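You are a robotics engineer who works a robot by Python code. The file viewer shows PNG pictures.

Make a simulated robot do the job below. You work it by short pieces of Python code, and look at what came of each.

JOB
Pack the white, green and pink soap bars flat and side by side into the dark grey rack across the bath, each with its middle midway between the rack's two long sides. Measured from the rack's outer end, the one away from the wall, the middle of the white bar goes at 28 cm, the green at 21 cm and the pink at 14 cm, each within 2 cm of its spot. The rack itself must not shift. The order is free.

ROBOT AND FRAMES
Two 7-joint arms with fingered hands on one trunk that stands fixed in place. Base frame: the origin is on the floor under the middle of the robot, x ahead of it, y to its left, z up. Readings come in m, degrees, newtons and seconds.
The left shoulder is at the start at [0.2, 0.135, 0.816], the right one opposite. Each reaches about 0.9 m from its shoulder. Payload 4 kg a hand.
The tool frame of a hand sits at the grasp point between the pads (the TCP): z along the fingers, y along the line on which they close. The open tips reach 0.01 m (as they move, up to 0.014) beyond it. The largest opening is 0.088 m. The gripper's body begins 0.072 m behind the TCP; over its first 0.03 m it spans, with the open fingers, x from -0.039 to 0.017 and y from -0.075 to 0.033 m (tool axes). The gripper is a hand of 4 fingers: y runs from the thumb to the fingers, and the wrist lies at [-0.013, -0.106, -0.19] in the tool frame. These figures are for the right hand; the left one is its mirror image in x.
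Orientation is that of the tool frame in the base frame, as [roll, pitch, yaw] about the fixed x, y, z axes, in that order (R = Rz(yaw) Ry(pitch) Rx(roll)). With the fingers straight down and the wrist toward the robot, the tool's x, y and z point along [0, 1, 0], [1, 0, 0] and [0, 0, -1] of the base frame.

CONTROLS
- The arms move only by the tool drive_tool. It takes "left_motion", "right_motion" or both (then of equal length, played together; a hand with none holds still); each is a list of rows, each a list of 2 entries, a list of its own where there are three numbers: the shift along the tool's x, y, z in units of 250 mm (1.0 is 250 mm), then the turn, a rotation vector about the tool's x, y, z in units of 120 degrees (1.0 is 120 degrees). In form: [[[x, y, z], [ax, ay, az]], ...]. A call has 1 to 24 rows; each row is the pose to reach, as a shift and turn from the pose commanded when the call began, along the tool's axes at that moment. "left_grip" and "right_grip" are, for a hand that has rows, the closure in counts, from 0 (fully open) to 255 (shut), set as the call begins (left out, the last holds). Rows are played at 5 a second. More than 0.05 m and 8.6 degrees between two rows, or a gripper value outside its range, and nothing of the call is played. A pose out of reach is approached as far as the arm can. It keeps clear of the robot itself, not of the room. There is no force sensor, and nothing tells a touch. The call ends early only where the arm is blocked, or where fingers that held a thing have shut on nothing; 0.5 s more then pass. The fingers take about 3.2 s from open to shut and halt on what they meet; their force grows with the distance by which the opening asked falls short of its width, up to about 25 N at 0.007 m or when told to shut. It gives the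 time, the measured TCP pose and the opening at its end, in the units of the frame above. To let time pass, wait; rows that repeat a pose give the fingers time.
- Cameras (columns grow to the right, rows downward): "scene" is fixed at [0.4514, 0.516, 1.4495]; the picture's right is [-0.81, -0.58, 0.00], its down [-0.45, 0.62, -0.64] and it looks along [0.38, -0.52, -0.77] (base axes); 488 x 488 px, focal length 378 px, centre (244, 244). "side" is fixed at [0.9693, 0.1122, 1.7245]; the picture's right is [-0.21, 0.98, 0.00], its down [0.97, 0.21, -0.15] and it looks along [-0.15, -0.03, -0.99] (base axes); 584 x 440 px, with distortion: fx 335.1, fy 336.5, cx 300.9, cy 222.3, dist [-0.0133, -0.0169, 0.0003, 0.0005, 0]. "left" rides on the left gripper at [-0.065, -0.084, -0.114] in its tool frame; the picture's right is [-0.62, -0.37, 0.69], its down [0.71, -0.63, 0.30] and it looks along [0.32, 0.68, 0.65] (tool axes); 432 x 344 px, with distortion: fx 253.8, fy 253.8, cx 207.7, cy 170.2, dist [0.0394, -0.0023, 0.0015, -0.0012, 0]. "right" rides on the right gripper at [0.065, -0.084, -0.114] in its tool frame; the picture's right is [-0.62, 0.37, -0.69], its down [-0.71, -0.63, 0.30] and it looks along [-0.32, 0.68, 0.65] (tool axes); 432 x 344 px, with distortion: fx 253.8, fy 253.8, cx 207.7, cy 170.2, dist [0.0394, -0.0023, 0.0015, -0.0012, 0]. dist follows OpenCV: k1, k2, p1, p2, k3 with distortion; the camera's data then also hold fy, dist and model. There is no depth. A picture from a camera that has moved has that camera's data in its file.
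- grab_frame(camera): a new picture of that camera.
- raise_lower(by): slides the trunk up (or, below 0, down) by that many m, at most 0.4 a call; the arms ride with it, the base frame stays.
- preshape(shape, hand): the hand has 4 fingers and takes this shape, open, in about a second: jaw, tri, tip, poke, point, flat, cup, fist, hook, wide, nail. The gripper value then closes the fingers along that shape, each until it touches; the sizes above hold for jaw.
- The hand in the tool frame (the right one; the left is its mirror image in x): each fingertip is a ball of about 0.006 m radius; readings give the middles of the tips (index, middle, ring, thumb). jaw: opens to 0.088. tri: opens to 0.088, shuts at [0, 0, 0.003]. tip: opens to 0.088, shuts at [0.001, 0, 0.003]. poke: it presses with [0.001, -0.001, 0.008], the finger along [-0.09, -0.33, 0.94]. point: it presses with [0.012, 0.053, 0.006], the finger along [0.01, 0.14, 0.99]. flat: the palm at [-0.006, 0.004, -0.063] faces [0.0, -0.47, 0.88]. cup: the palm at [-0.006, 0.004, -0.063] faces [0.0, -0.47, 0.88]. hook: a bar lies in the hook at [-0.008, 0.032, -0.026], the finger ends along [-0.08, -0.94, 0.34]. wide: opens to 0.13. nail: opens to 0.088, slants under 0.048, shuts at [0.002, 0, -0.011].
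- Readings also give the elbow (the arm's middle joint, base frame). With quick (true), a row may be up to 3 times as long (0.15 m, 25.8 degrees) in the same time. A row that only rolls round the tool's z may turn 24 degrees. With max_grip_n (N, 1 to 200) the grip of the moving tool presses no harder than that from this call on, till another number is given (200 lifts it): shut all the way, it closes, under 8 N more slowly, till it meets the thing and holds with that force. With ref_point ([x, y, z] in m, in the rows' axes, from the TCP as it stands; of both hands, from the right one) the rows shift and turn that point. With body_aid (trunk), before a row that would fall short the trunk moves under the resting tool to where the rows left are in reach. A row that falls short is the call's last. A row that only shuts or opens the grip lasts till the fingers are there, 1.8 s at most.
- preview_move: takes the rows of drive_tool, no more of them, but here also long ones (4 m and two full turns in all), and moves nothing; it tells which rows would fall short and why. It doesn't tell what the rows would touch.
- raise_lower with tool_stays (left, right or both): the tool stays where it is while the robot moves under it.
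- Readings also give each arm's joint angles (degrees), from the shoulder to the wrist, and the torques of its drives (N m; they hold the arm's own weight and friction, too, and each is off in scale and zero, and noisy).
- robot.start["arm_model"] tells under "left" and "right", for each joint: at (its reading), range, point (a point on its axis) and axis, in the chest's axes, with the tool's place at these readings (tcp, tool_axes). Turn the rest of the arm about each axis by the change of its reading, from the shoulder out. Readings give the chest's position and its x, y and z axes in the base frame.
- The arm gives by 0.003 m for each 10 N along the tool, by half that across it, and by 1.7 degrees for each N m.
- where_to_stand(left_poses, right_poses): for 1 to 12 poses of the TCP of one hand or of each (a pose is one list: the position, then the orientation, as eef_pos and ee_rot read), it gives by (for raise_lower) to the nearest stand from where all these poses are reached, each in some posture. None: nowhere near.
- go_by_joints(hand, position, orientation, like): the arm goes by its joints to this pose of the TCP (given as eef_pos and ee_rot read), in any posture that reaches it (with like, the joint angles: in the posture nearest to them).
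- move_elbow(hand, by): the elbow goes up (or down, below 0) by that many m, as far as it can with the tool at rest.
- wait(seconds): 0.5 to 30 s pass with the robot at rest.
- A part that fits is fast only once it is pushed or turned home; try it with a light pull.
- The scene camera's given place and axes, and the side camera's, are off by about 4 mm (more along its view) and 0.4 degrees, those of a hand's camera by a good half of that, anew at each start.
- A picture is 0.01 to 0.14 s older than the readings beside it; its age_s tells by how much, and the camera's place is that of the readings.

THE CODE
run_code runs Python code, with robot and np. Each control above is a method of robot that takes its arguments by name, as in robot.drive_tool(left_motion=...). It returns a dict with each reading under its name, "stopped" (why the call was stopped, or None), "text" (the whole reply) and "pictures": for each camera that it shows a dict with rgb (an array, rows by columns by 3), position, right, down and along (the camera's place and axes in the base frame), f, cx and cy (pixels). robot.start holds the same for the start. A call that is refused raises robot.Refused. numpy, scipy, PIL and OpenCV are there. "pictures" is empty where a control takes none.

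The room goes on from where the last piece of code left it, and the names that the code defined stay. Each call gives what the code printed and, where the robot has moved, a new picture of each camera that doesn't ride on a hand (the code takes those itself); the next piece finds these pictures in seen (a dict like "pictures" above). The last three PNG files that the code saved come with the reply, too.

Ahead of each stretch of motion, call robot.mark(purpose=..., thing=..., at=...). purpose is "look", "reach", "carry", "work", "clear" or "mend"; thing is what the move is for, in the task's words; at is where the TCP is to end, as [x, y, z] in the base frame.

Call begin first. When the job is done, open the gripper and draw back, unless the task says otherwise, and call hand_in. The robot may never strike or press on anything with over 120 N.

Request:
begin()

```text
The code runs in /workdir/runs/start0.
t: 0.0
left_eef_pos: [0.5477, 0.1535, 0.7889]
left_ee_rot: [180.0, 0.1, 90.0]
left_opening: 0.0875
left_shape: jaw
left_fingertips: [[-0.0049, 0.0495, 0.002], [0.0089, 0.0499, 0.0032], [0.0225, 0.0496, -0.0004], [0.0003, -0.0502, 0.0011]]
left_joint angles: [-9.4, -8.0, -15.5, 142.5, 12.6, 8.6, -18.5]
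left_joint torques: [-0.44, -4.26, 0.37, -5.35, 0.13, -0.48, 0.06]
left_elbow: [0.1873, 0.1471, 1.1793]
right_eef_pos: [0.4463, -0.1998, 0.8457]
right_ee_rot: [-180.0, 0.0, 90.0]
right_opening: 0.0877
right_shape: jaw
right_fingertips: [[0.0053, 0.0488, 0.0027], [-0.0093, 0.0498, 0.0035], [-0.0228, 0.0502, -0.0011], [0.0006, -0.0495, 0.0004]]
right_joint angles: [3.4, -30.6, -16.3, 146.0, 7.7, 28.7, -25.7]
right_joint torques: [-0.44, 1.2, 0.83, -5.97, 0.16, -0.53, 0.0]
right_elbow: [0.0447, -0.1342, 1.1438]
trunk travel left (down, up): [-0.271, 0.499]
chest position: [0.2007, -0.0011, 0.8149]
chest axes: [[1.0, 0.0, -0.0009], [0.0, 1.0, 0.0], [0.0009, 0.0, 1.0]]
at 0 s; pictures: scene, side
```

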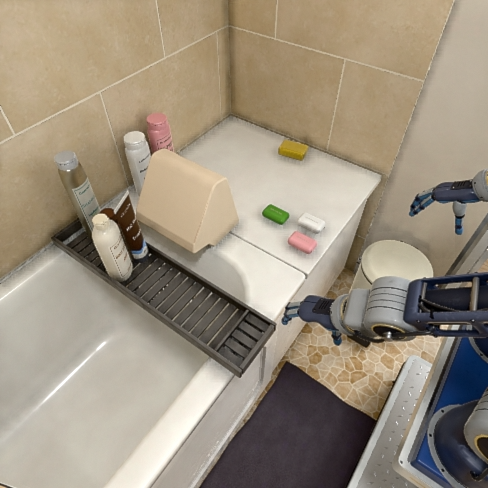

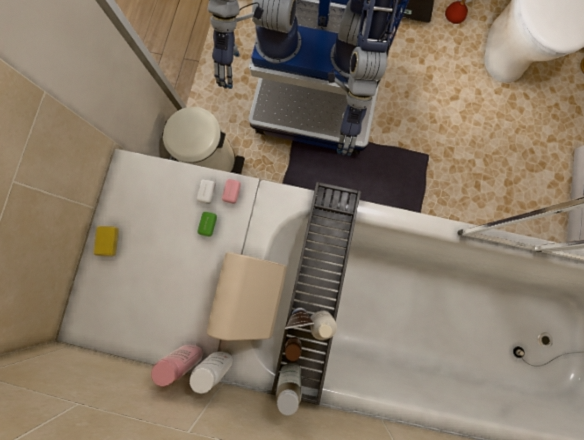

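```python
from PIL import Image
import cv2
print(robot.start.keys())
P=robot.start['pictures']
for k,v in P.items():
    print(k,{a:b for a,b in v.items() if a!='rgb'})
def crop(p,box,s,name):
    im=Image.fromarray(p['rgb'] if isinstance(p,dict) else p).crop(box)
    im=im.resize((im.width*s,im.height*s),Image.BICUBIC); im.save(name)
crop(P['scene'],(240,180,350,280),9,'a.png')
crop(P['side'],(175,160,265,250),10,'b.png')
crop(P['side'],(255,170,385,420),5,'c.png')
print(robot.start['arm_model'])
```

```text
dict_keys(['stopped', 'text', 't', 'left_eef_pos', 'left_ee_rot', 'left_opening', 'left_shape', 'left_fingertips', 'left_joint angles', 'left_joint torques', 'left_elbow', 'right_eef_pos', 'right_ee_rot', 'right_opening', 'right_shape', 'right_fingertips', 'right_joint angles', 'right_joint torques', 'right_elbow', 'trunk travel left (down, up)', 'chest position', 'chest axes', 'pictures', 'arm_model'])
scene {'position': array([0.4514, 0.516 , 1.4495]), 'right': array([-0.812 , -0.5836,  0.    ]), 'down': array([-0.4469,  0.6217, -0.6432]), 'along': array([ 0.3754, -0.5223, -0.7657]), 'f': 378.1, 'cx': 244.0, 'cy': 244.0, 'age_s': 0.039}
right {'position': array([ 0.3618, -0.135 ,  0.9615]), 'right': array([ 0.3692, -0.6202,  0.6922]), 'down': array([-0.63  , -0.7145, -0.3041]), 'along': array([ 0.6832, -0.3239, -0.6545]), 'f': 253.8, 'cx': 207.7, 'cy': 170.2, 'fy': 253.8, 'dist': array([ 0.0394, -0.0023,  0.0015, -0.0012,  0.    ]), 'model': 'radial', 'age_s': 0.017}
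left {'position': array([0.4622, 0.0884, 0.9023]), 'right': array([-0.3689, -0.62  , -0.6925]), 'down': array([-0.631 ,  0.7141, -0.3033]), 'along': array([ 0.6825,  0.3251, -0.6546]), 'f': 253.8, 'cx': 207.7, 'cy': 170.2, 'fy': 253.8, 'dist': array([ 0.0394, -0.0023,  0.0015, -0.0012,  0.    ]), 'model': 'radial', 'age_s': 0.025}
side {'position': array([0.9693, 0.1122, 1.7245]), 'right': array([-0.2096,  0.9778,  0.    ]), 'down': array([ 0.9661,  0.2071, -0.154 ]), 'along': array([-0.1506, -0.0323, -0.9881]), 'f': 335.1, 'cx': 300.9, 'cy': 222.3, 'fy': 336.5, 'dist': array([-0.0133, -0.0169,  0.0003,  0.0005,  0.    ]), 'model': 'radial', 'age_s': 0.028}
{'left': {'at': [-9.44, -7.96, -15.53, 142.51, 12.57, 8.57, -18.47], 'range': [[-124.0, 124.0], [-84.0, 118.0], [-147.0, 147.0], [2.0, 147.0], [-164.0, 164.0], [-115.0, 115.0], [-172.0, 172.0]], 'point': [[-0.0006, 0.135, -0.1495], [-0.0007, 0.135, 0.0005], [-0.0156, 0.1375, 0.1075], [-0.0138, 0.1472, 0.3623], [0.0845, 0.1557, 0.3166], [0.2385, 0.166, 0.1636], [0.2807, 0.1661, 0.1077]], 'axis': [[-0.0009, 0.0, 1.0], [0.164, 0.9865, 0.0001], [0.1375, -0.0227, -0.9902], [-0.1036, 0.9939, -0.0372], [-0.7087, -0.0475, 0.7039], [-0.2529, 0.9485, -0.1907], [-0.6026, -0.0003, 0.798]], 'slides': [False, False, False, False, False, False, False], 'tcp': [0.3446, 0.1535, -0.0261], 'tool_axes': [[-0.0002, 1.0, 0.0002], [1.0, 0.0002, 0.001], [0.001, 0.0002, -1.0]]}, 'right': {'at': [3.37, -30.64, -16.3, 145.99, 7.74, 28.73, -25.71], 'range': [[-124.0, 124.0], [-84.0, 118.0], [-147.0, 147.0], [2.0, 147.0], [-164.0, 164.0], [-115.0, 115.0], [-172.0, 172.0]], 'point': [[-0.0006, -0.135, -0.1495], [-0.0007, -0.135, 0.0005], [-0.0558, -0.1318, 0.0934], [-0.1544, -0.1364, 0.3285], [-0.0508, -0.1672, 0.3165], [0.1391, -0.2125, 0.2211],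 [0.1813, -0.2125, 0.1652]], 'axis': [[0.0009, 0.0, -1.0], [0.0587, 0.9983, 0.0], [-0.5095, 0.0299, 0.86], [0.2973, 0.944, 0.1432], [0.874, -0.2086, -0.4389], [0.3463, 0.901, 0.2614], [0.6025, -0.0001, -0.7981]], 'slides': [False, False, False, False, False, False, False], 'tcp': [0.2452, -0.1999, 0.0314], 'tool_axes': [[0.0, 1.0, -0.0001], [1.0, 0.0, 0.0009], [0.0009, -0.0001, -1.0]]}}
at 0 s; pictures: a.png, b.png, c.png
```

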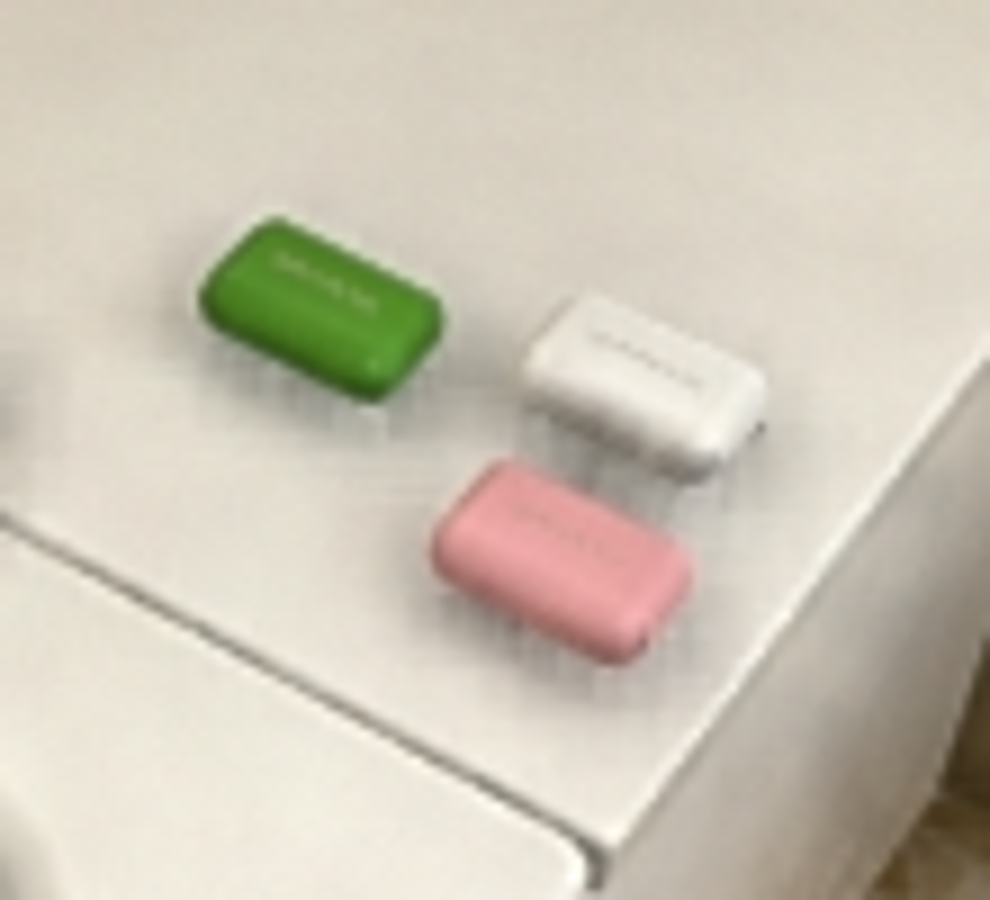

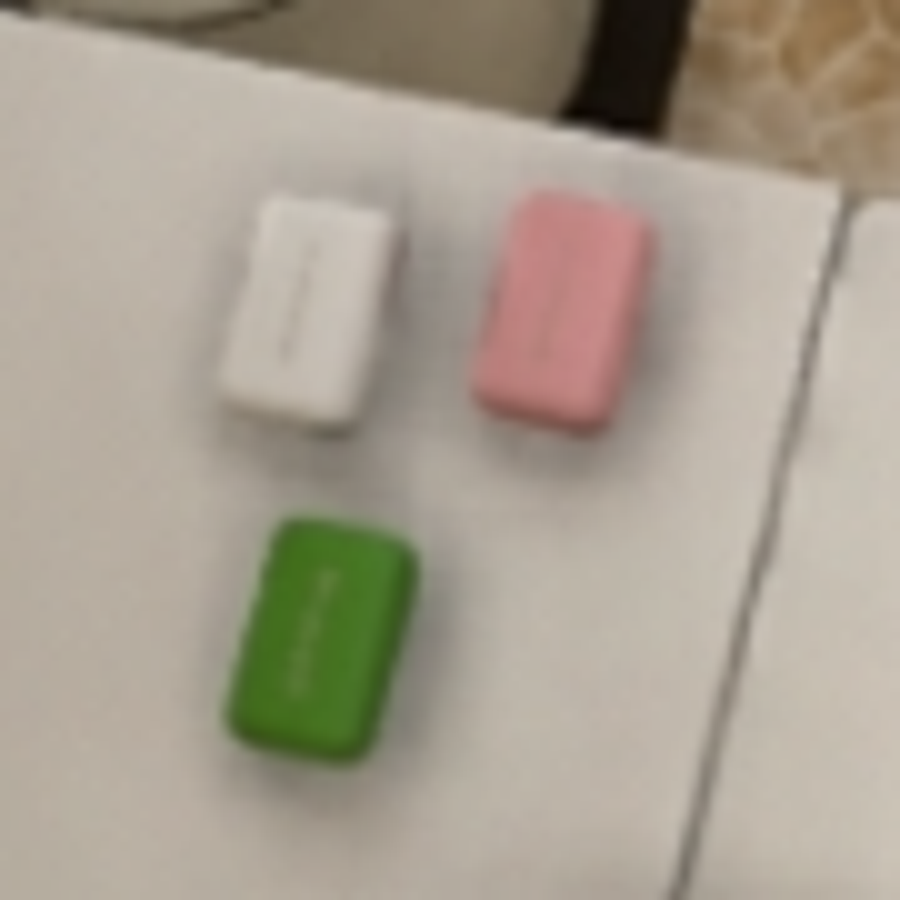

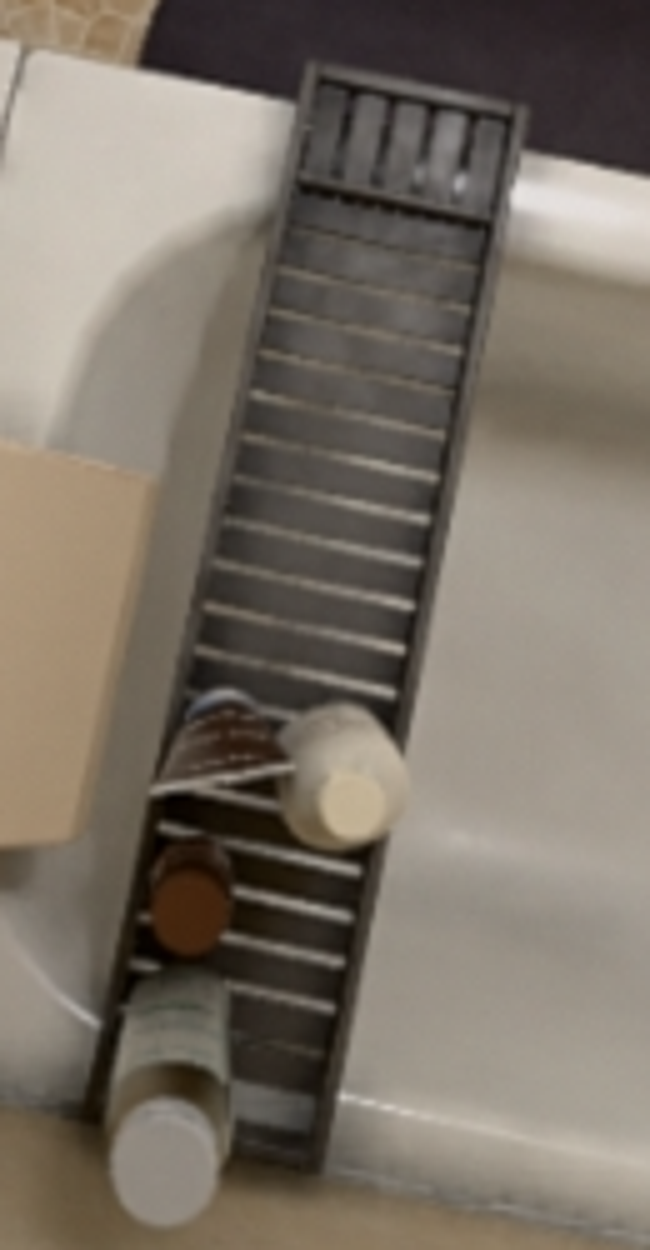

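```python
crop(P['scene'],(100,230,290,390),6,'a.png')
crop(P['right'],(0,0,432,344),3,'b.png')
crop(P['left'],(0,0,432,344),3,'c.png')
```

```text
at 0 s; pictures: a.png, b.png, c.png
```

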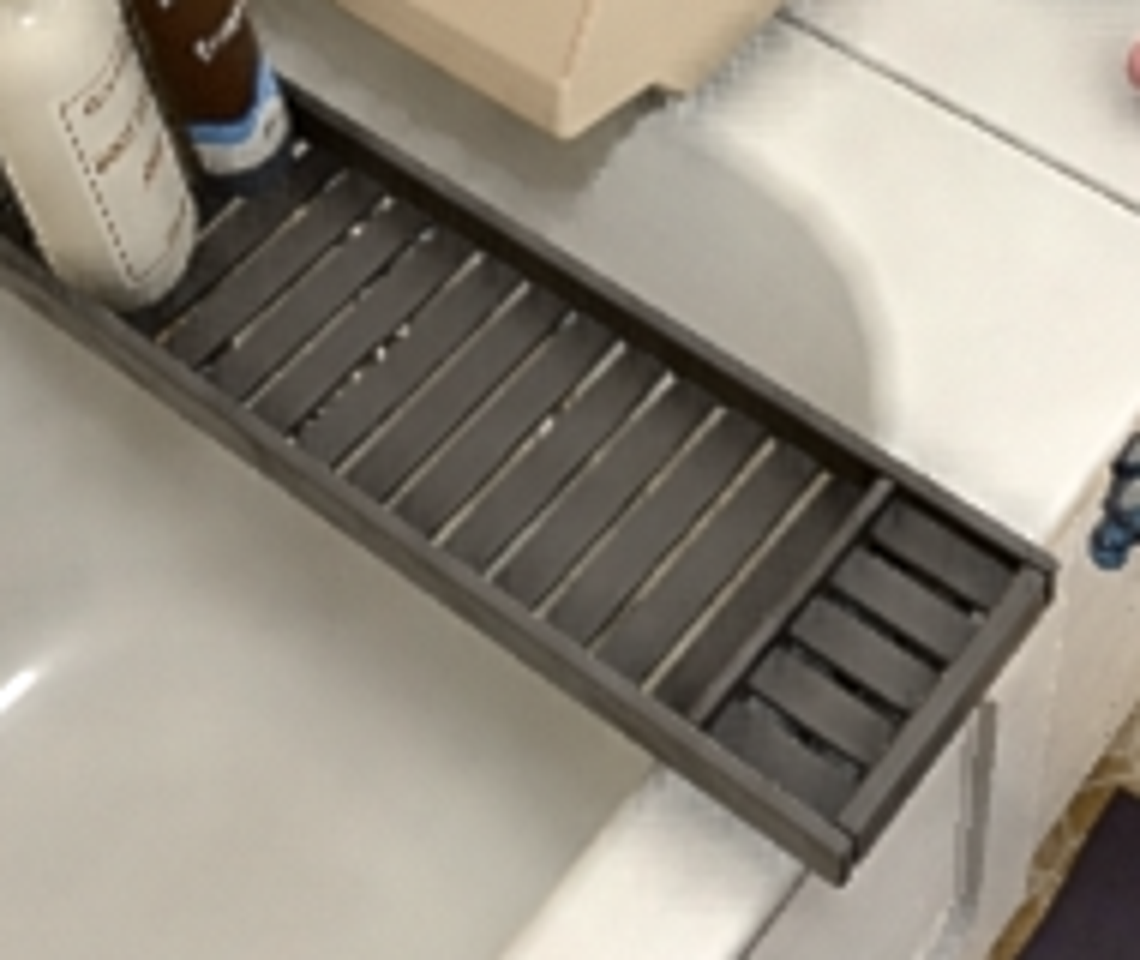

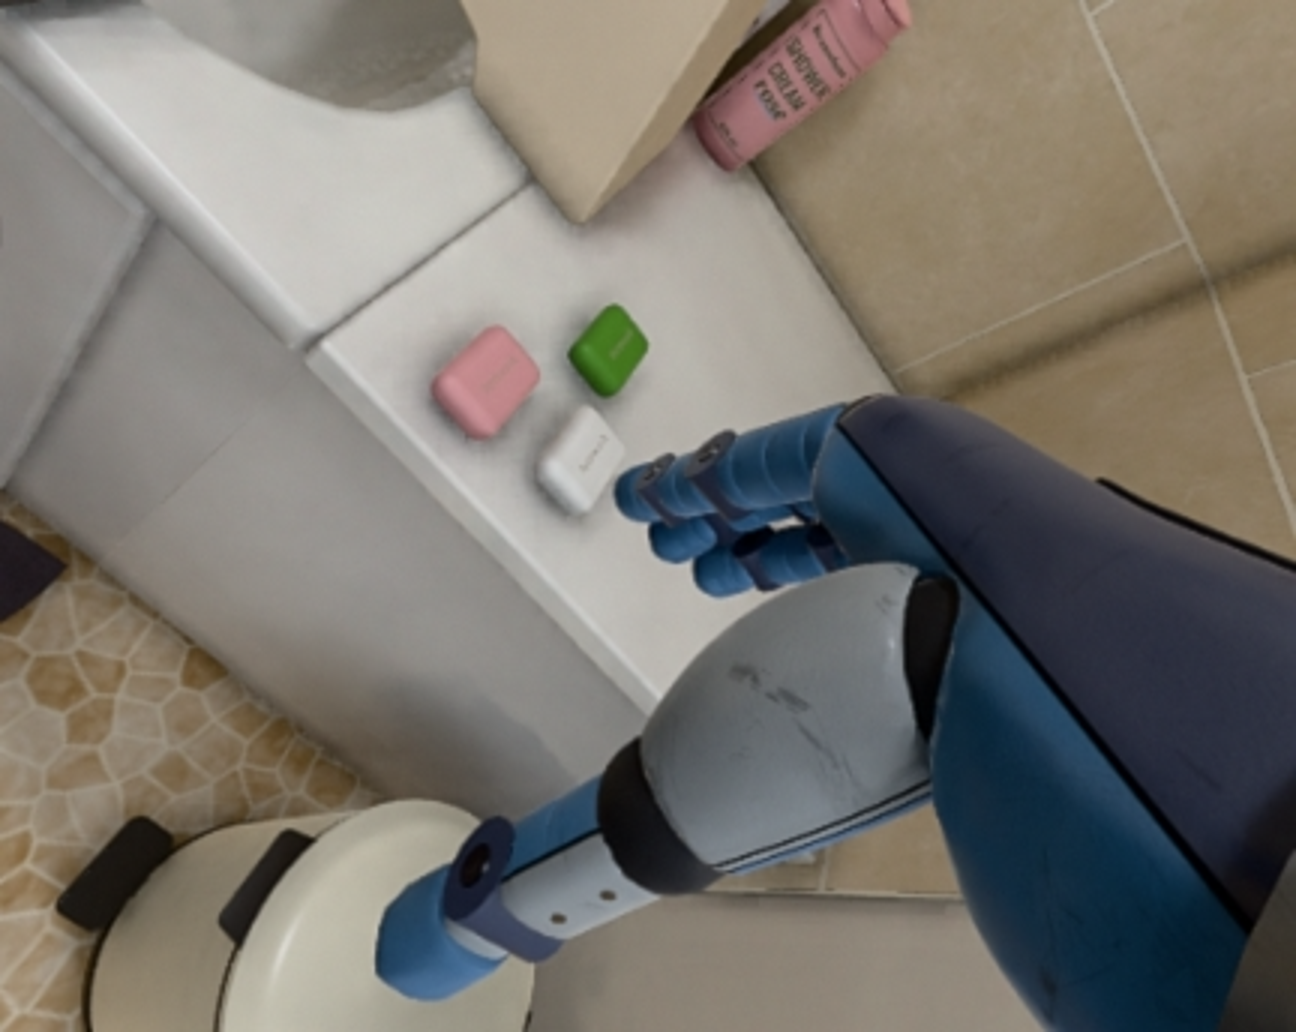

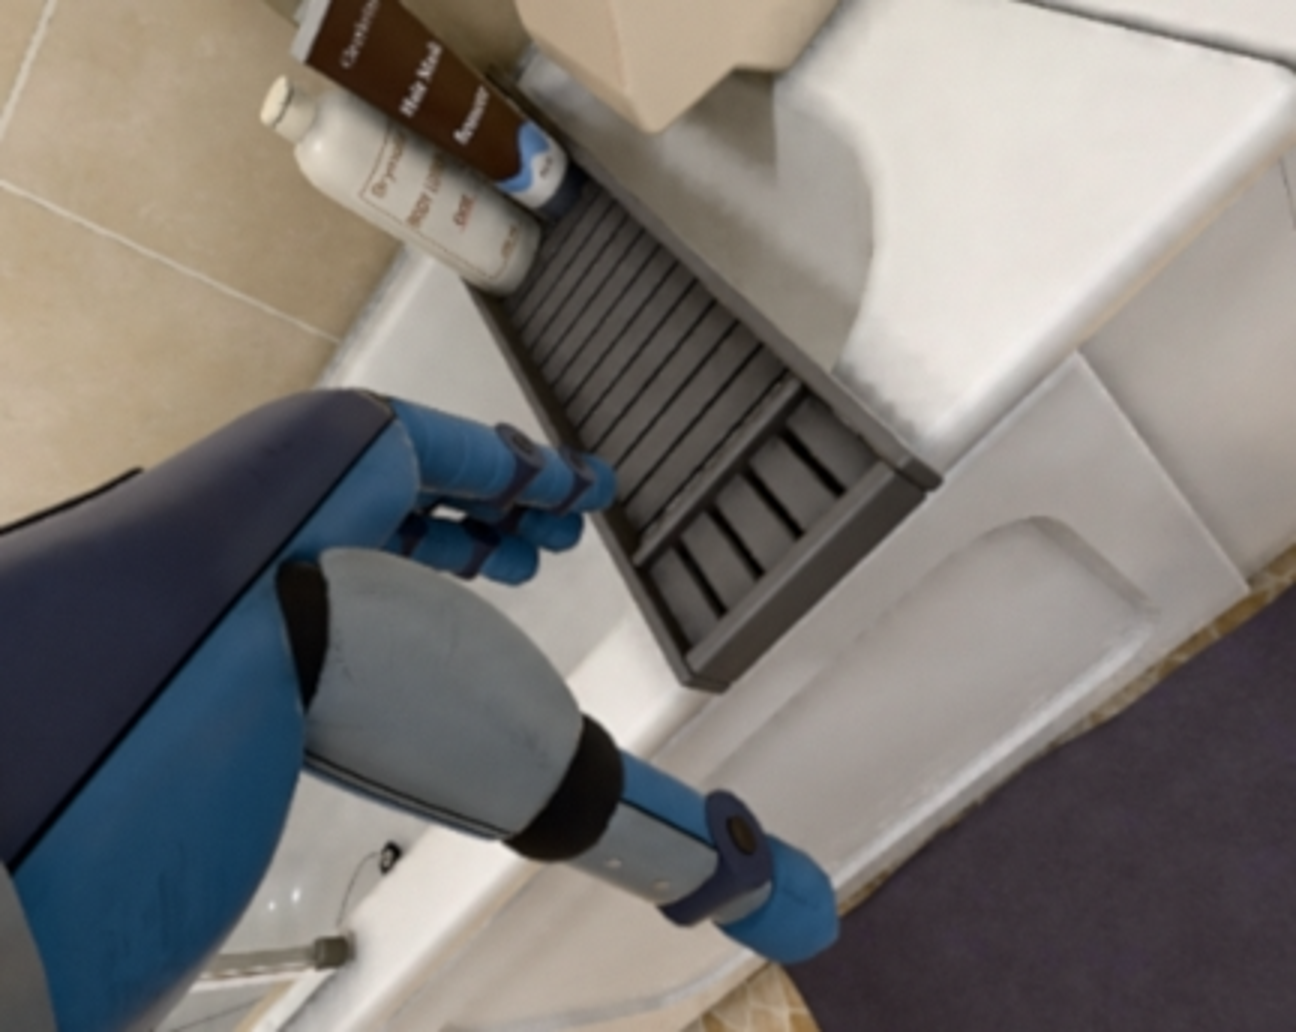

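```python
from scipy.spatial.transform import Rotation as Rot
from scipy.optimize import least_squares
def Kof(p):
    return np.array([[p['f'],0,p['cx']],[0,p.get('fy',p['f']),p['cy']],[0,0,1.]]), np.array(p.get('dist',np.zeros(5)),float)
def Rof(p): return np.array([p['right'],p['down'],p['along']])
def ray(p,uv):
    K,d=Kof(p)
    x=cv2.undistortPoints(np.array([[uv]],float),K,d)[0,0]
    v=Rof(p).T@np.array([x[0],x[1],1]); return np.array(p['position']),v/np.linalg.norm(v)
def proj(p,X):
    K,d=Kof(p); X=np.atleast_2d(np.array(X,float))
    Xc=(X-p['position'])@Rof(p).T
    return cv2.projectPoints(Xc,np.zeros(3),np.zeros(3),K,d)[0][:,0]
def onz(p,uv,z):
    o,v=ray(p,uv); return o+v*(z-o[2])/v[2]
def tri(obs):
    A=np.zeros((3,3));b=np.zeros(3)
    for p,uv in obs:
        o,v=ray(p,uv);M=np.eye(3)-np.outer(v,v);A+=M;b+=M@o
    X=np.linalg.solve(A,b)
    return X,[np.round(proj(p,X)[0]-uv,1) for p,uv in obs]
np.set_printoptions(precision=4,suppress=True)
S,D,Rr,L=P['scene'],P['side'],P['right'],P['left']
s1=lambda x,y:(S,(240+x/9,180+y/9)); d1=lambda x,y:(D,(175+x/10,160+y/10)); r1=lambda x,y:(Rr,(x/3,y/3)); l1=lambda x,y:(L,(x/3,y/3))
s2=lambda x,y:(S,(100+x/6,230+y/6)); d2=lambda x,y:(D,(255+x/5,170+y/5))
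print('green',tri([s1(325,282),d1(311,633),r1(622,348)]))
print('white',tri([s1(648,361),d1(299,302),r1(594,453)]))
print('pink',tri([s1(566,533),d1(556,303),r1(499,376)]))
print('deck corner',tri([s1(607,848),d1(840,187),r1(322,347)]))
print('rack outer -y top',tri([s2(1056,563),d2(308,62),l1(940,478)]))
print('rack outer +y top',tri([s2(842,855),d2(528,106),l1(683,682)]))
print('divider -y',tri([s2(886,483),d2(300,178),l1(795,380)]))
print('divider +y',tri([s2(697,714),d2(492,215),l1(636,556)]))
```

```text
green (array([ 0.8684, -0.2403,  0.5937]), [array([ 0.1, -0.6]), array([0.2, 0.1]), array([-0.6,  0.2])])
white (array([ 0.7571, -0.2716,  0.596 ]), [array([-0.2, -0.9]), array([0.6, 0. ]), array([-0.5,  0.7])])
pink (array([ 0.7389, -0.1854,  0.5948]), [array([ 0. , -0.2]), array([0.3, 0.1]), array([0.1, 0.3])])
deck corner (array([ 0.6712, -0.1029,  0.5654]), [array([ 0.4, -0.3]), array([0.5, 0.3]), array([0.3, 0.5])])
rack outer -y top (array([0.6496, 0.0997, 0.5947]), [array([0.7, 1. ]), array([0.1, 0.2]), array([-0.8, -2. ])])
rack outer +y top (array([0.6518, 0.2534, 0.6093]), [array([-0.5, -1.4]), array([0.2, 0. ]), array([0.8, 2. ])])
divider -y (array([0.7321, 0.1125, 0.6081]), [array([-0.7, -1.6]), array([ 0.6, -0.2]), array([1.7, 1.3])])
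divider +y (array([0.731 , 0.2419, 0.6104]), [array([-0.6, -1.3]), array([-0.2, -0.1]), array([0.4, 2. ])])
at 0 s; pictures: none, as the robot has not moved
```

```python
def ortho(p,z,xr,yr,res=0.0005,grid=0.05):
    xs=np.arange(xr[1],xr[0],-res); ys=np.arange(yr[1],yr[0],-res)
    X,Y=np.meshgrid(xs,ys,indexing='ij')
    uv=proj(p,np.c_[X.ravel(),Y.ravel(),np.full(X.size,z)]).reshape(X.shape+(2,)).astype(np.float32)-0.5
    im=cv2.remap(p['rgb'],uv[...,0],uv[...,1],cv2.INTER_CUBIC).copy()
    ov=im.copy()
    for x in np.arange(np.ceil(xr[0]/grid)*grid,xr[1],grid):
        r=int(round((xr[1]-x)/res)); cv2.line(ov,(0,r),(im.shape[1],r),(255,0,0),1); cv2.putText(ov,'%.2f'%x,(2,r-2),0,0.4,(0,0,255),1)
    for y in np.arange(np.ceil(yr[0]/grid)*grid,yr[1],grid):
        c=int(round((yr[1]-y)/res)); cv2.line(ov,(c,0),(c,im.shape[0]),(255,0,0),1); cv2.putText(ov,'%.2f'%y,(c+2,12),0,0.4,(0,0,255),1)
    return cv2.addWeighted(im,0.5,ov,0.5,0)
Image.fromarray(np.hstack([ortho(p,0.607,(0.62,1.15),(0.07,0.29)) for p in (D,S,L)])).save('a.png')
Image.fromarray(np.hstack([ortho(p,0.578,(0.62,1.15),(0.07,0.29)) for p in (D,S,L)])).save('b.png')
Image.fromarray(np.hstack([ortho(p,0.583,(0.65,0.95),(-0.34,-0.10)) for p in (D,S,Rr)])).save('c.png')
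```

```text
at 0 s; pictures: a.png, b.png, c.png
```

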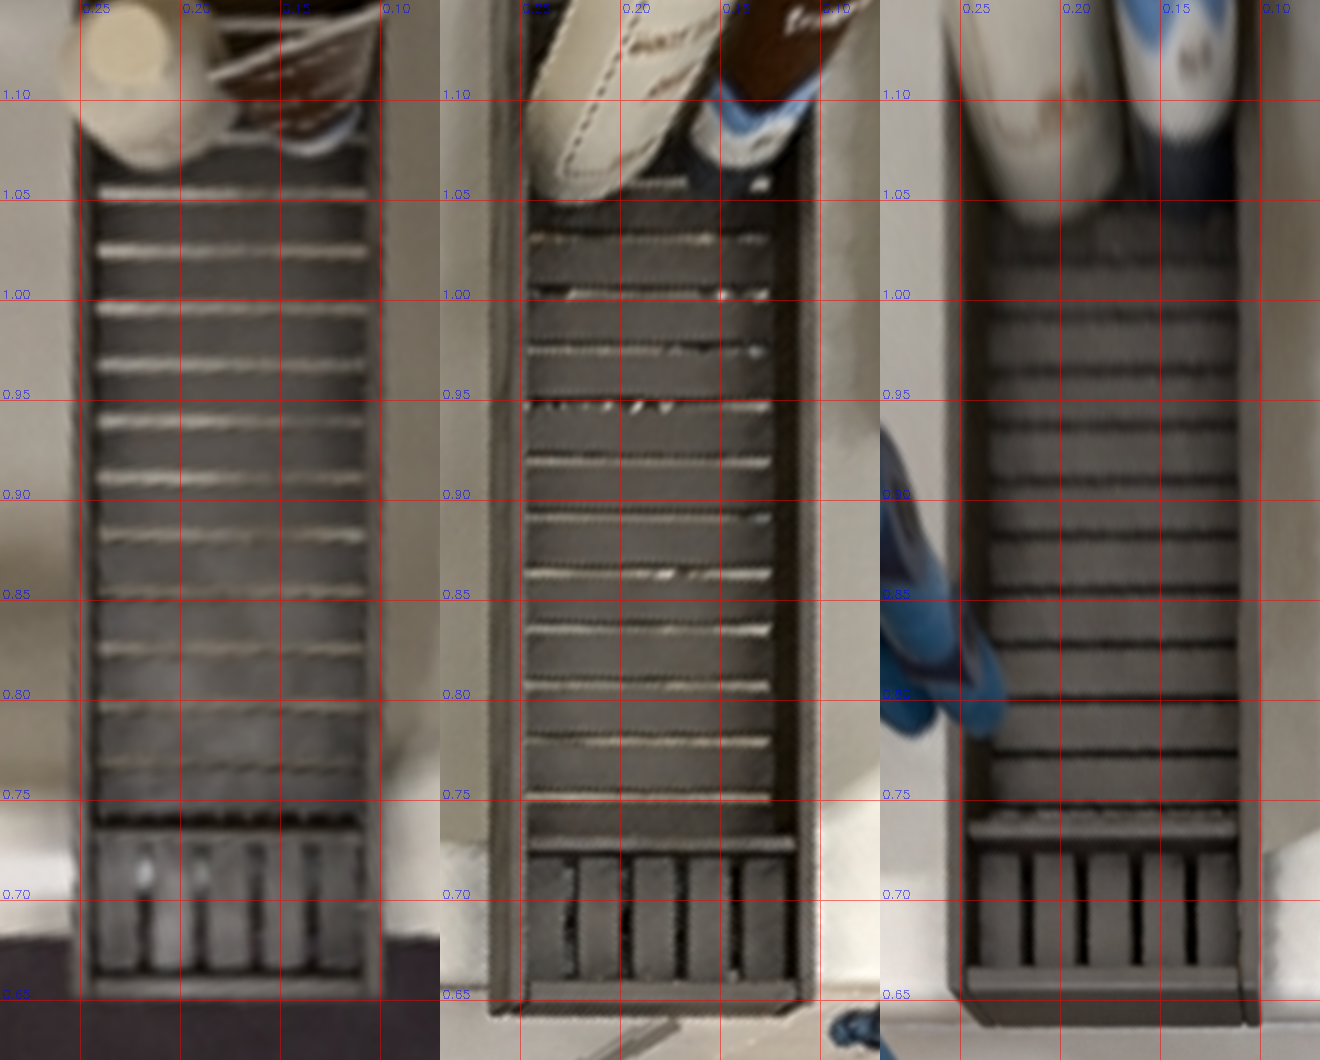

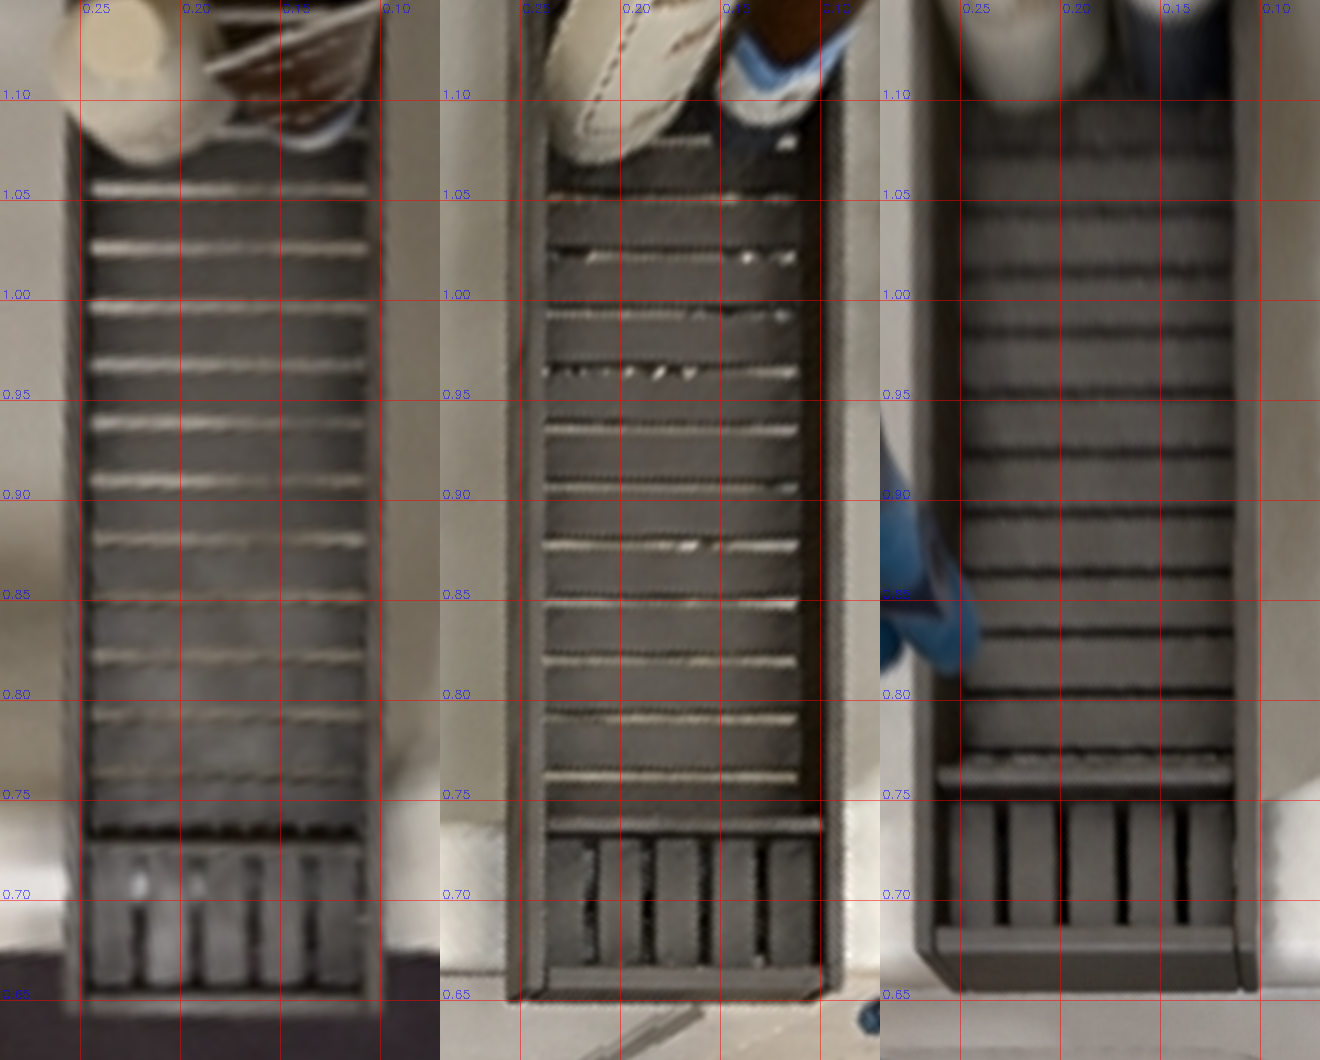

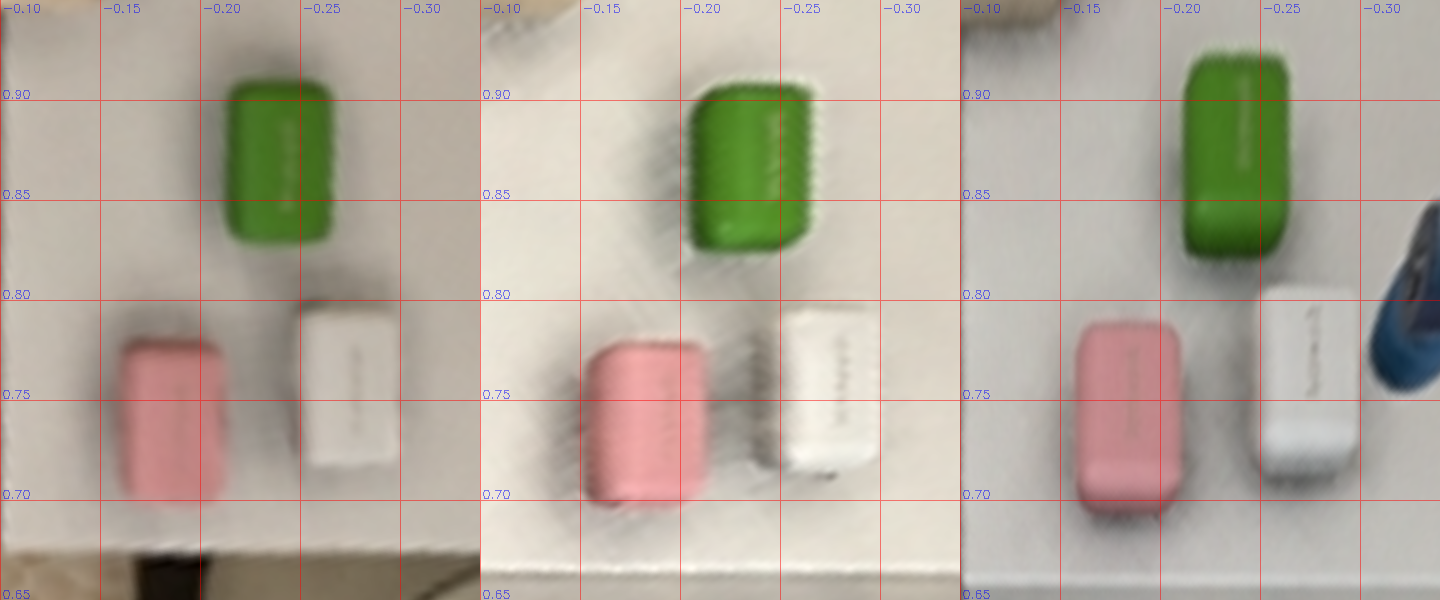

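```python
crop(P['scene'],(125,135,255,265),7,'a.png')
crop(P['side'],(195,240,305,350),8,'b.png')
crop(P['right'],(130,90,230,185),10,'c.png')
print('pillow front low corner',tri([s2(562,138),d2(158,481),l1(652,132)]))
print('pillow back low corner',tri([(S,(238.5,223)),(D,(225,253)),r1(582,224)]))
```

```text
pillow front low corner (array([0.9507, 0.0631, 0.6335]), [array([-0.6, -1.7]), array([ 0.7, -0.4]), array([1.3, 1.4])])
pillow back low corner (array([ 0.9518, -0.1507,  0.5759]), [array([ 0.1, -2.9]), array([1.9, 0.3]), array([-1.6,  1.7])])
at 0 s; pictures: a.png, b.png, c.png
```

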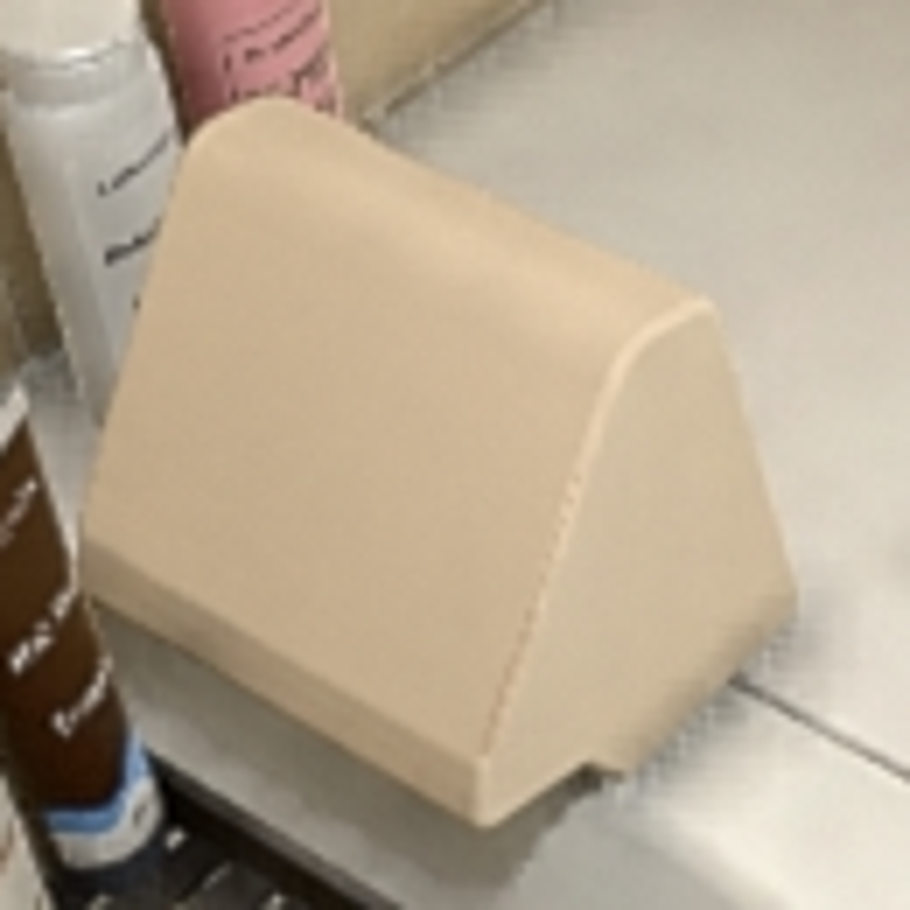

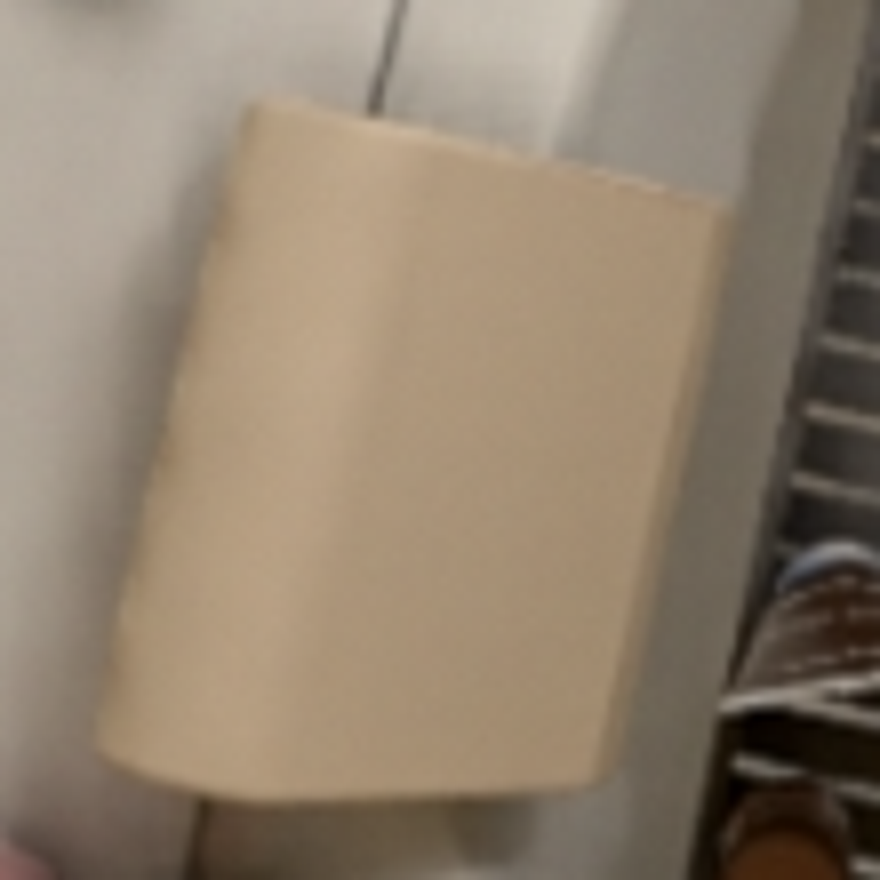

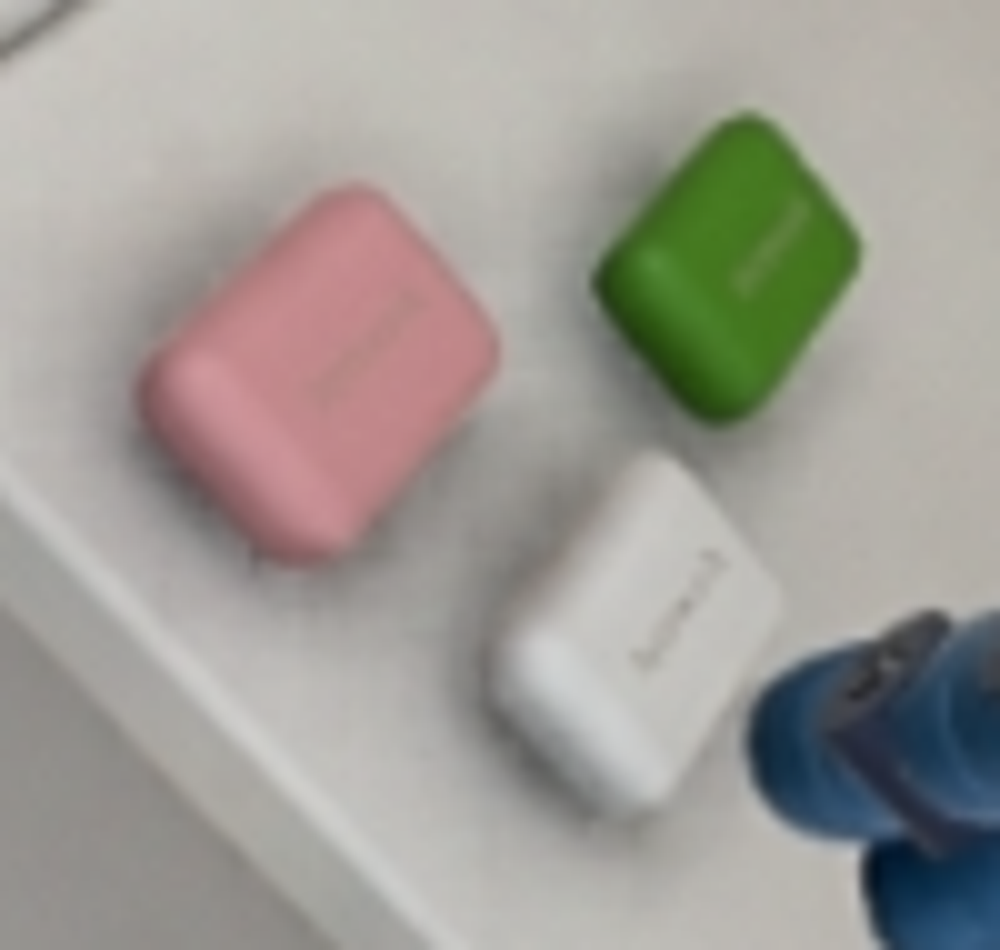

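```python
def chroma(p,col):
    im=p['rgb'].astype(np.float32); s=im.sum(2)+1e-3
    if col=='green': return (im[...,1]-im[...,2]+ (im[...,1]-im[...,0]))
    if col=='pink': return (im[...,0]-im[...,1])
def contour(p,col,X,n=60,frac=0.5):
    c=chroma(p,col); uv=proj(p,X)[0]
    up=cv2.resize(c,None,fx=4,fy=4,interpolation=cv2.INTER_CUBIC)
    i,j=int(uv[1]*4),int(uv[0]*4)
    hi=np.median(up[i-6:i+6,j-6:j+6]); lo=np.median(c[max(0,int(uv[1])-40):int(uv[1])+40,max(0,int(uv[0])-40):int(uv[0])+40]) 
    lo=min(lo,12)
    m=(up>lo+(hi-lo)*frac).astype(np.uint8)
    _,lab=cv2.connectedComponents(m); m=(lab==lab[i,j]).astype(np.uint8)
    cs,_=cv2.findContours(m,cv2.RETR_EXTERNAL,cv2.CHAIN_APPROX_NONE); cc=max(cs,key=len)[:,0]
    cc=cc[np.linspace(0,len(cc)-1,n).astype(int)]
    return (cc+0.5)/4
def rays(p,uvs):
    K,d=Kof(p); x=cv2.undistortPoints(np.array(uvs,float)[:,None],K,d)[:,0]
    v=np.c_[x,np.ones(len(x))]@Rof(p); return v/np.linalg.norm(v,axis=1)[:,None]
def raybox(p,uvs,c,yaw,h,r):
    v=rays(p,uvs); Rz=Rot.from_euler('z',yaw).as_matrix()
    o=(p['position']-c)@Rz; v=v@Rz
    t0=-(v@o); ts=t0[:,None]+np.linspace(-0.05,0.05,201)[None]
    q=np.abs(o+v[:,None]*ts[...,None])-(np.array(h)-r)
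    sd=np.linalg.norm(np.maximum(q,0),axis=2)+np.minimum(q.max(2),0)-r
    return sd.min(1)
X0={'pink':np.array([0.739,-0.185,0.582]),'green':np.array([0.868,-0.24,0.582])}
obs=[(k,i,p,contour(p,k,X0[k])) for k in X0 for i,p in enumerate((S,D,Rr))]
def res(a):
    out=[]
    for k,i,p,uv in obs:
        j=0 if k=='pink' else 4
        out.append(raybox(p,uv+a[12+2*i:14+2*i],a[j:j+3],a[j+3],a[8:11],a[11])/0.001)
    out.append(a[12:]/np.array([2,2,2,2,1,1])*3)
    return np.concatenate(out)
a0=np.r_[X0['pink'],0,X0['green'],0,0.04,0.025,0.013,0.01,np.zeros(6)]
f=least_squares(res,a0,x_scale=np.r_[[.001]*3,.02,[.001]*3,.02,[.001]*4,np.ones(6)],loss='soft_l1'); print(f.x,np.std(f.fun))

AM=robot.start['arm_model']
def fk(hand,q,chest=np.array([0.2007,-0.0005,0.8149])):
    m=AM[hand]; Rm=np.eye(3); t=np.zeros(3); pts=[]
    for k in range(7):
        p=np.array(m['point'][k]); ax=np.array(m['axis'][k]); ax/=np.linalg.norm(ax)
        pts.append(Rm@p+t+chest)
        Rk=Rot.from_rotvec(ax*np.radians(q[k]-m['at'][k])).as_matrix()
        t=t+Rm@(p-Rk@p); Rm=Rm@Rk
    return Rm@np.array(m['tcp'])+t+chest, Rm@np.array(m['tool_axes']).T, np.array(pts)
R0=np.array([[0,1,0],[1,0,0],[0,0,-1.]]).T
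def ori(yaw,tilt=0,pitch=0):
    return Rot.from_euler('z',yaw,degrees=True).as_matrix()@R0@Rot.from_euler('y',tilt,degrees=True).as_matrix()@Rot.from_euler('x',pitch,degrees=True).as_matrix()
def rpy(Rm): return Rot.from_matrix(Rm).as_euler('xyz',degrees=True)
sh=np.array([0.2,0.135,0.816]); W=np.array([0.013,-0.106,-0.19])
poses=[]
for nm,pos,Rm in [('pink',[0.739,-0.185,0.583],ori(-90)),('white',[0.757,-0.272,0.583],ori(-90)),('green',[0.866,-0.24,0.583],ori(-90,22)),('tp',[0.791,0.177,0.602],ori(0)),('tg',[0.861,0.177,0.602],ori(0,22)),('tw',[0.931,0.177,0.602],ori(0))]:
    w=pos+Rm@W; print(nm,w,np.linalg.norm(w-sh),Rm[:,2]); poses.append(list(map(float,list(pos)+list(rpy(Rm)))))
print(robot.where_to_stand(left_poses=poses)['text'])
```

```text
[ 0.7297 -0.1825  0.594   0.0079  0.8581 -0.2359  0.5927 -0.0025  0.0399
  0.0252  0.0123  0.0131  2.5168 -1.1068  1.061  -3.0288  0.0369  0.2703] 0.7835731855044946
pink [ 0.752 -0.079  0.773] 0.5935899257905242 [ 0.  0. -1.]
white [ 0.77  -0.166  0.773] 0.6460263152534889 [ 0.  0. -1.]
green [ 0.8069 -0.134   0.764 ] 0.6658546791438222 [ 0.3746  0.     -0.9272]
tp [0.685 0.19  0.792] 0.48869827091979773 [ 0.  0. -1.]
tg [0.755  0.1179 0.783 ] 0.5562417292860466 [ 0.      0.3746 -0.9272]
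tw [0.825 0.19  0.792] 0.6278741912198653 [ 0.  0. -1.]
by: None
at 0 s; pictures: scene, side
```

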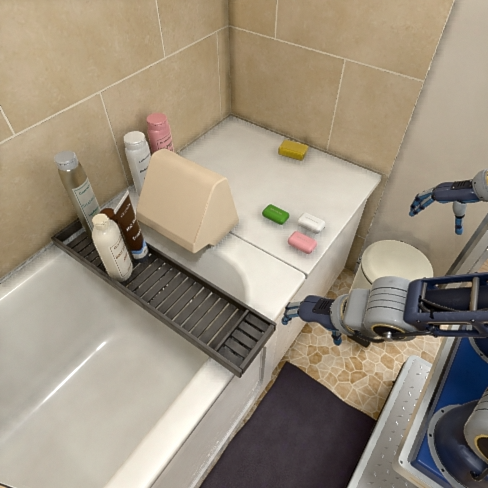

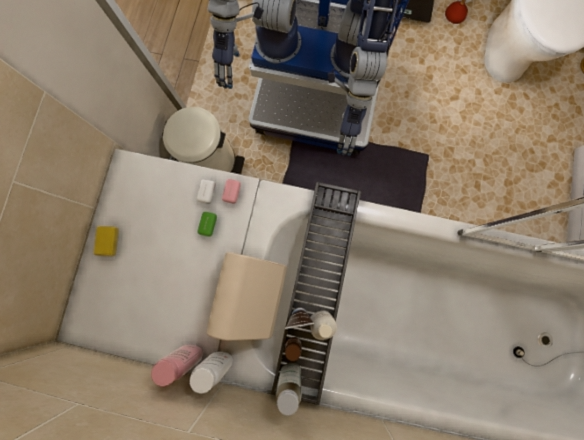

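```python
for p in poses: print(np.round(p,3),robot.where_to_stand(left_poses=[p])['text'])
for t in (26,30,35):
    print('green left',t,robot.where_to_stand(left_poses=[[0.866,-0.24,0.583]+list(map(float,rpy(ori(-90,t))))])['text'])
for yaw,t in ((-90,0),(-90,10),(-90,15),(90,-15),(90,-25)):
    print('green right',yaw,t,robot.where_to_stand(right_poses=[[0.866,-0.24,0.583]+list(map(float,rpy(ori(yaw,t))))])['text'],robot.where_to_stand(right_poses=[[0.861,0.177,0.602]+list(map(float,rpy(ori(0,t))))])['text'])
def res(a):
    out=[]
    for k,i,p,uv in obs:
        j=0 if k=='pink' else 4
        out.append(raybox(p,uv+a[12+2*i:14+2*i],a[j:j+3],a[j+3],a[8:11],a[11])/0.001)
    out.append(a[12:]/np.array([2,2,2,2,1,1])*30)
    return np.concatenate(out)
f=least_squares(res,a0,x_scale=np.r_[[.001]*3,.02,[.001]*3,.02,[.001]*4,np.ones(6)]); print(f.x,np.std(f.fun))
```

```text
[  0.739  -0.185   0.583 180.      0.      0.   ] by: 0.0
[  0.757  -0.272   0.583 180.      0.      0.   ] by: 0.0
[  0.866  -0.24    0.583 180.    -22.      0.   ] by: None
[  0.791   0.177   0.602 180.      0.     90.   ] by: 0.0
[  0.861   0.177   0.602 180.    -22.     90.   ] by: 0.0
[  0.931   0.177   0.602 180.      0.     90.   ] by: 0.0
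green left 26 by: None
green left 30 by: 0.0
green left 35 by: 0.0
green right -90 0 by: None by: -0.1
green right -90 10 by: 0.0 by: 0.0
green right -90 15 by: 0.0 by: 0.0
green right 90 -15 by: None by: None
green right 90 -25 by: 0.0 by: None
[ 0.7384 -0.1837  0.5849  0.0094  0.8679 -0.2373  0.5846 -0.0003  0.0402
  0.0253  0.0127  0.013  -0.0562 -0.5953  0.4798 -0.0065 -0.0479  0.0562] 1.0991764028825803
at 0 s; pictures: scene, side
```

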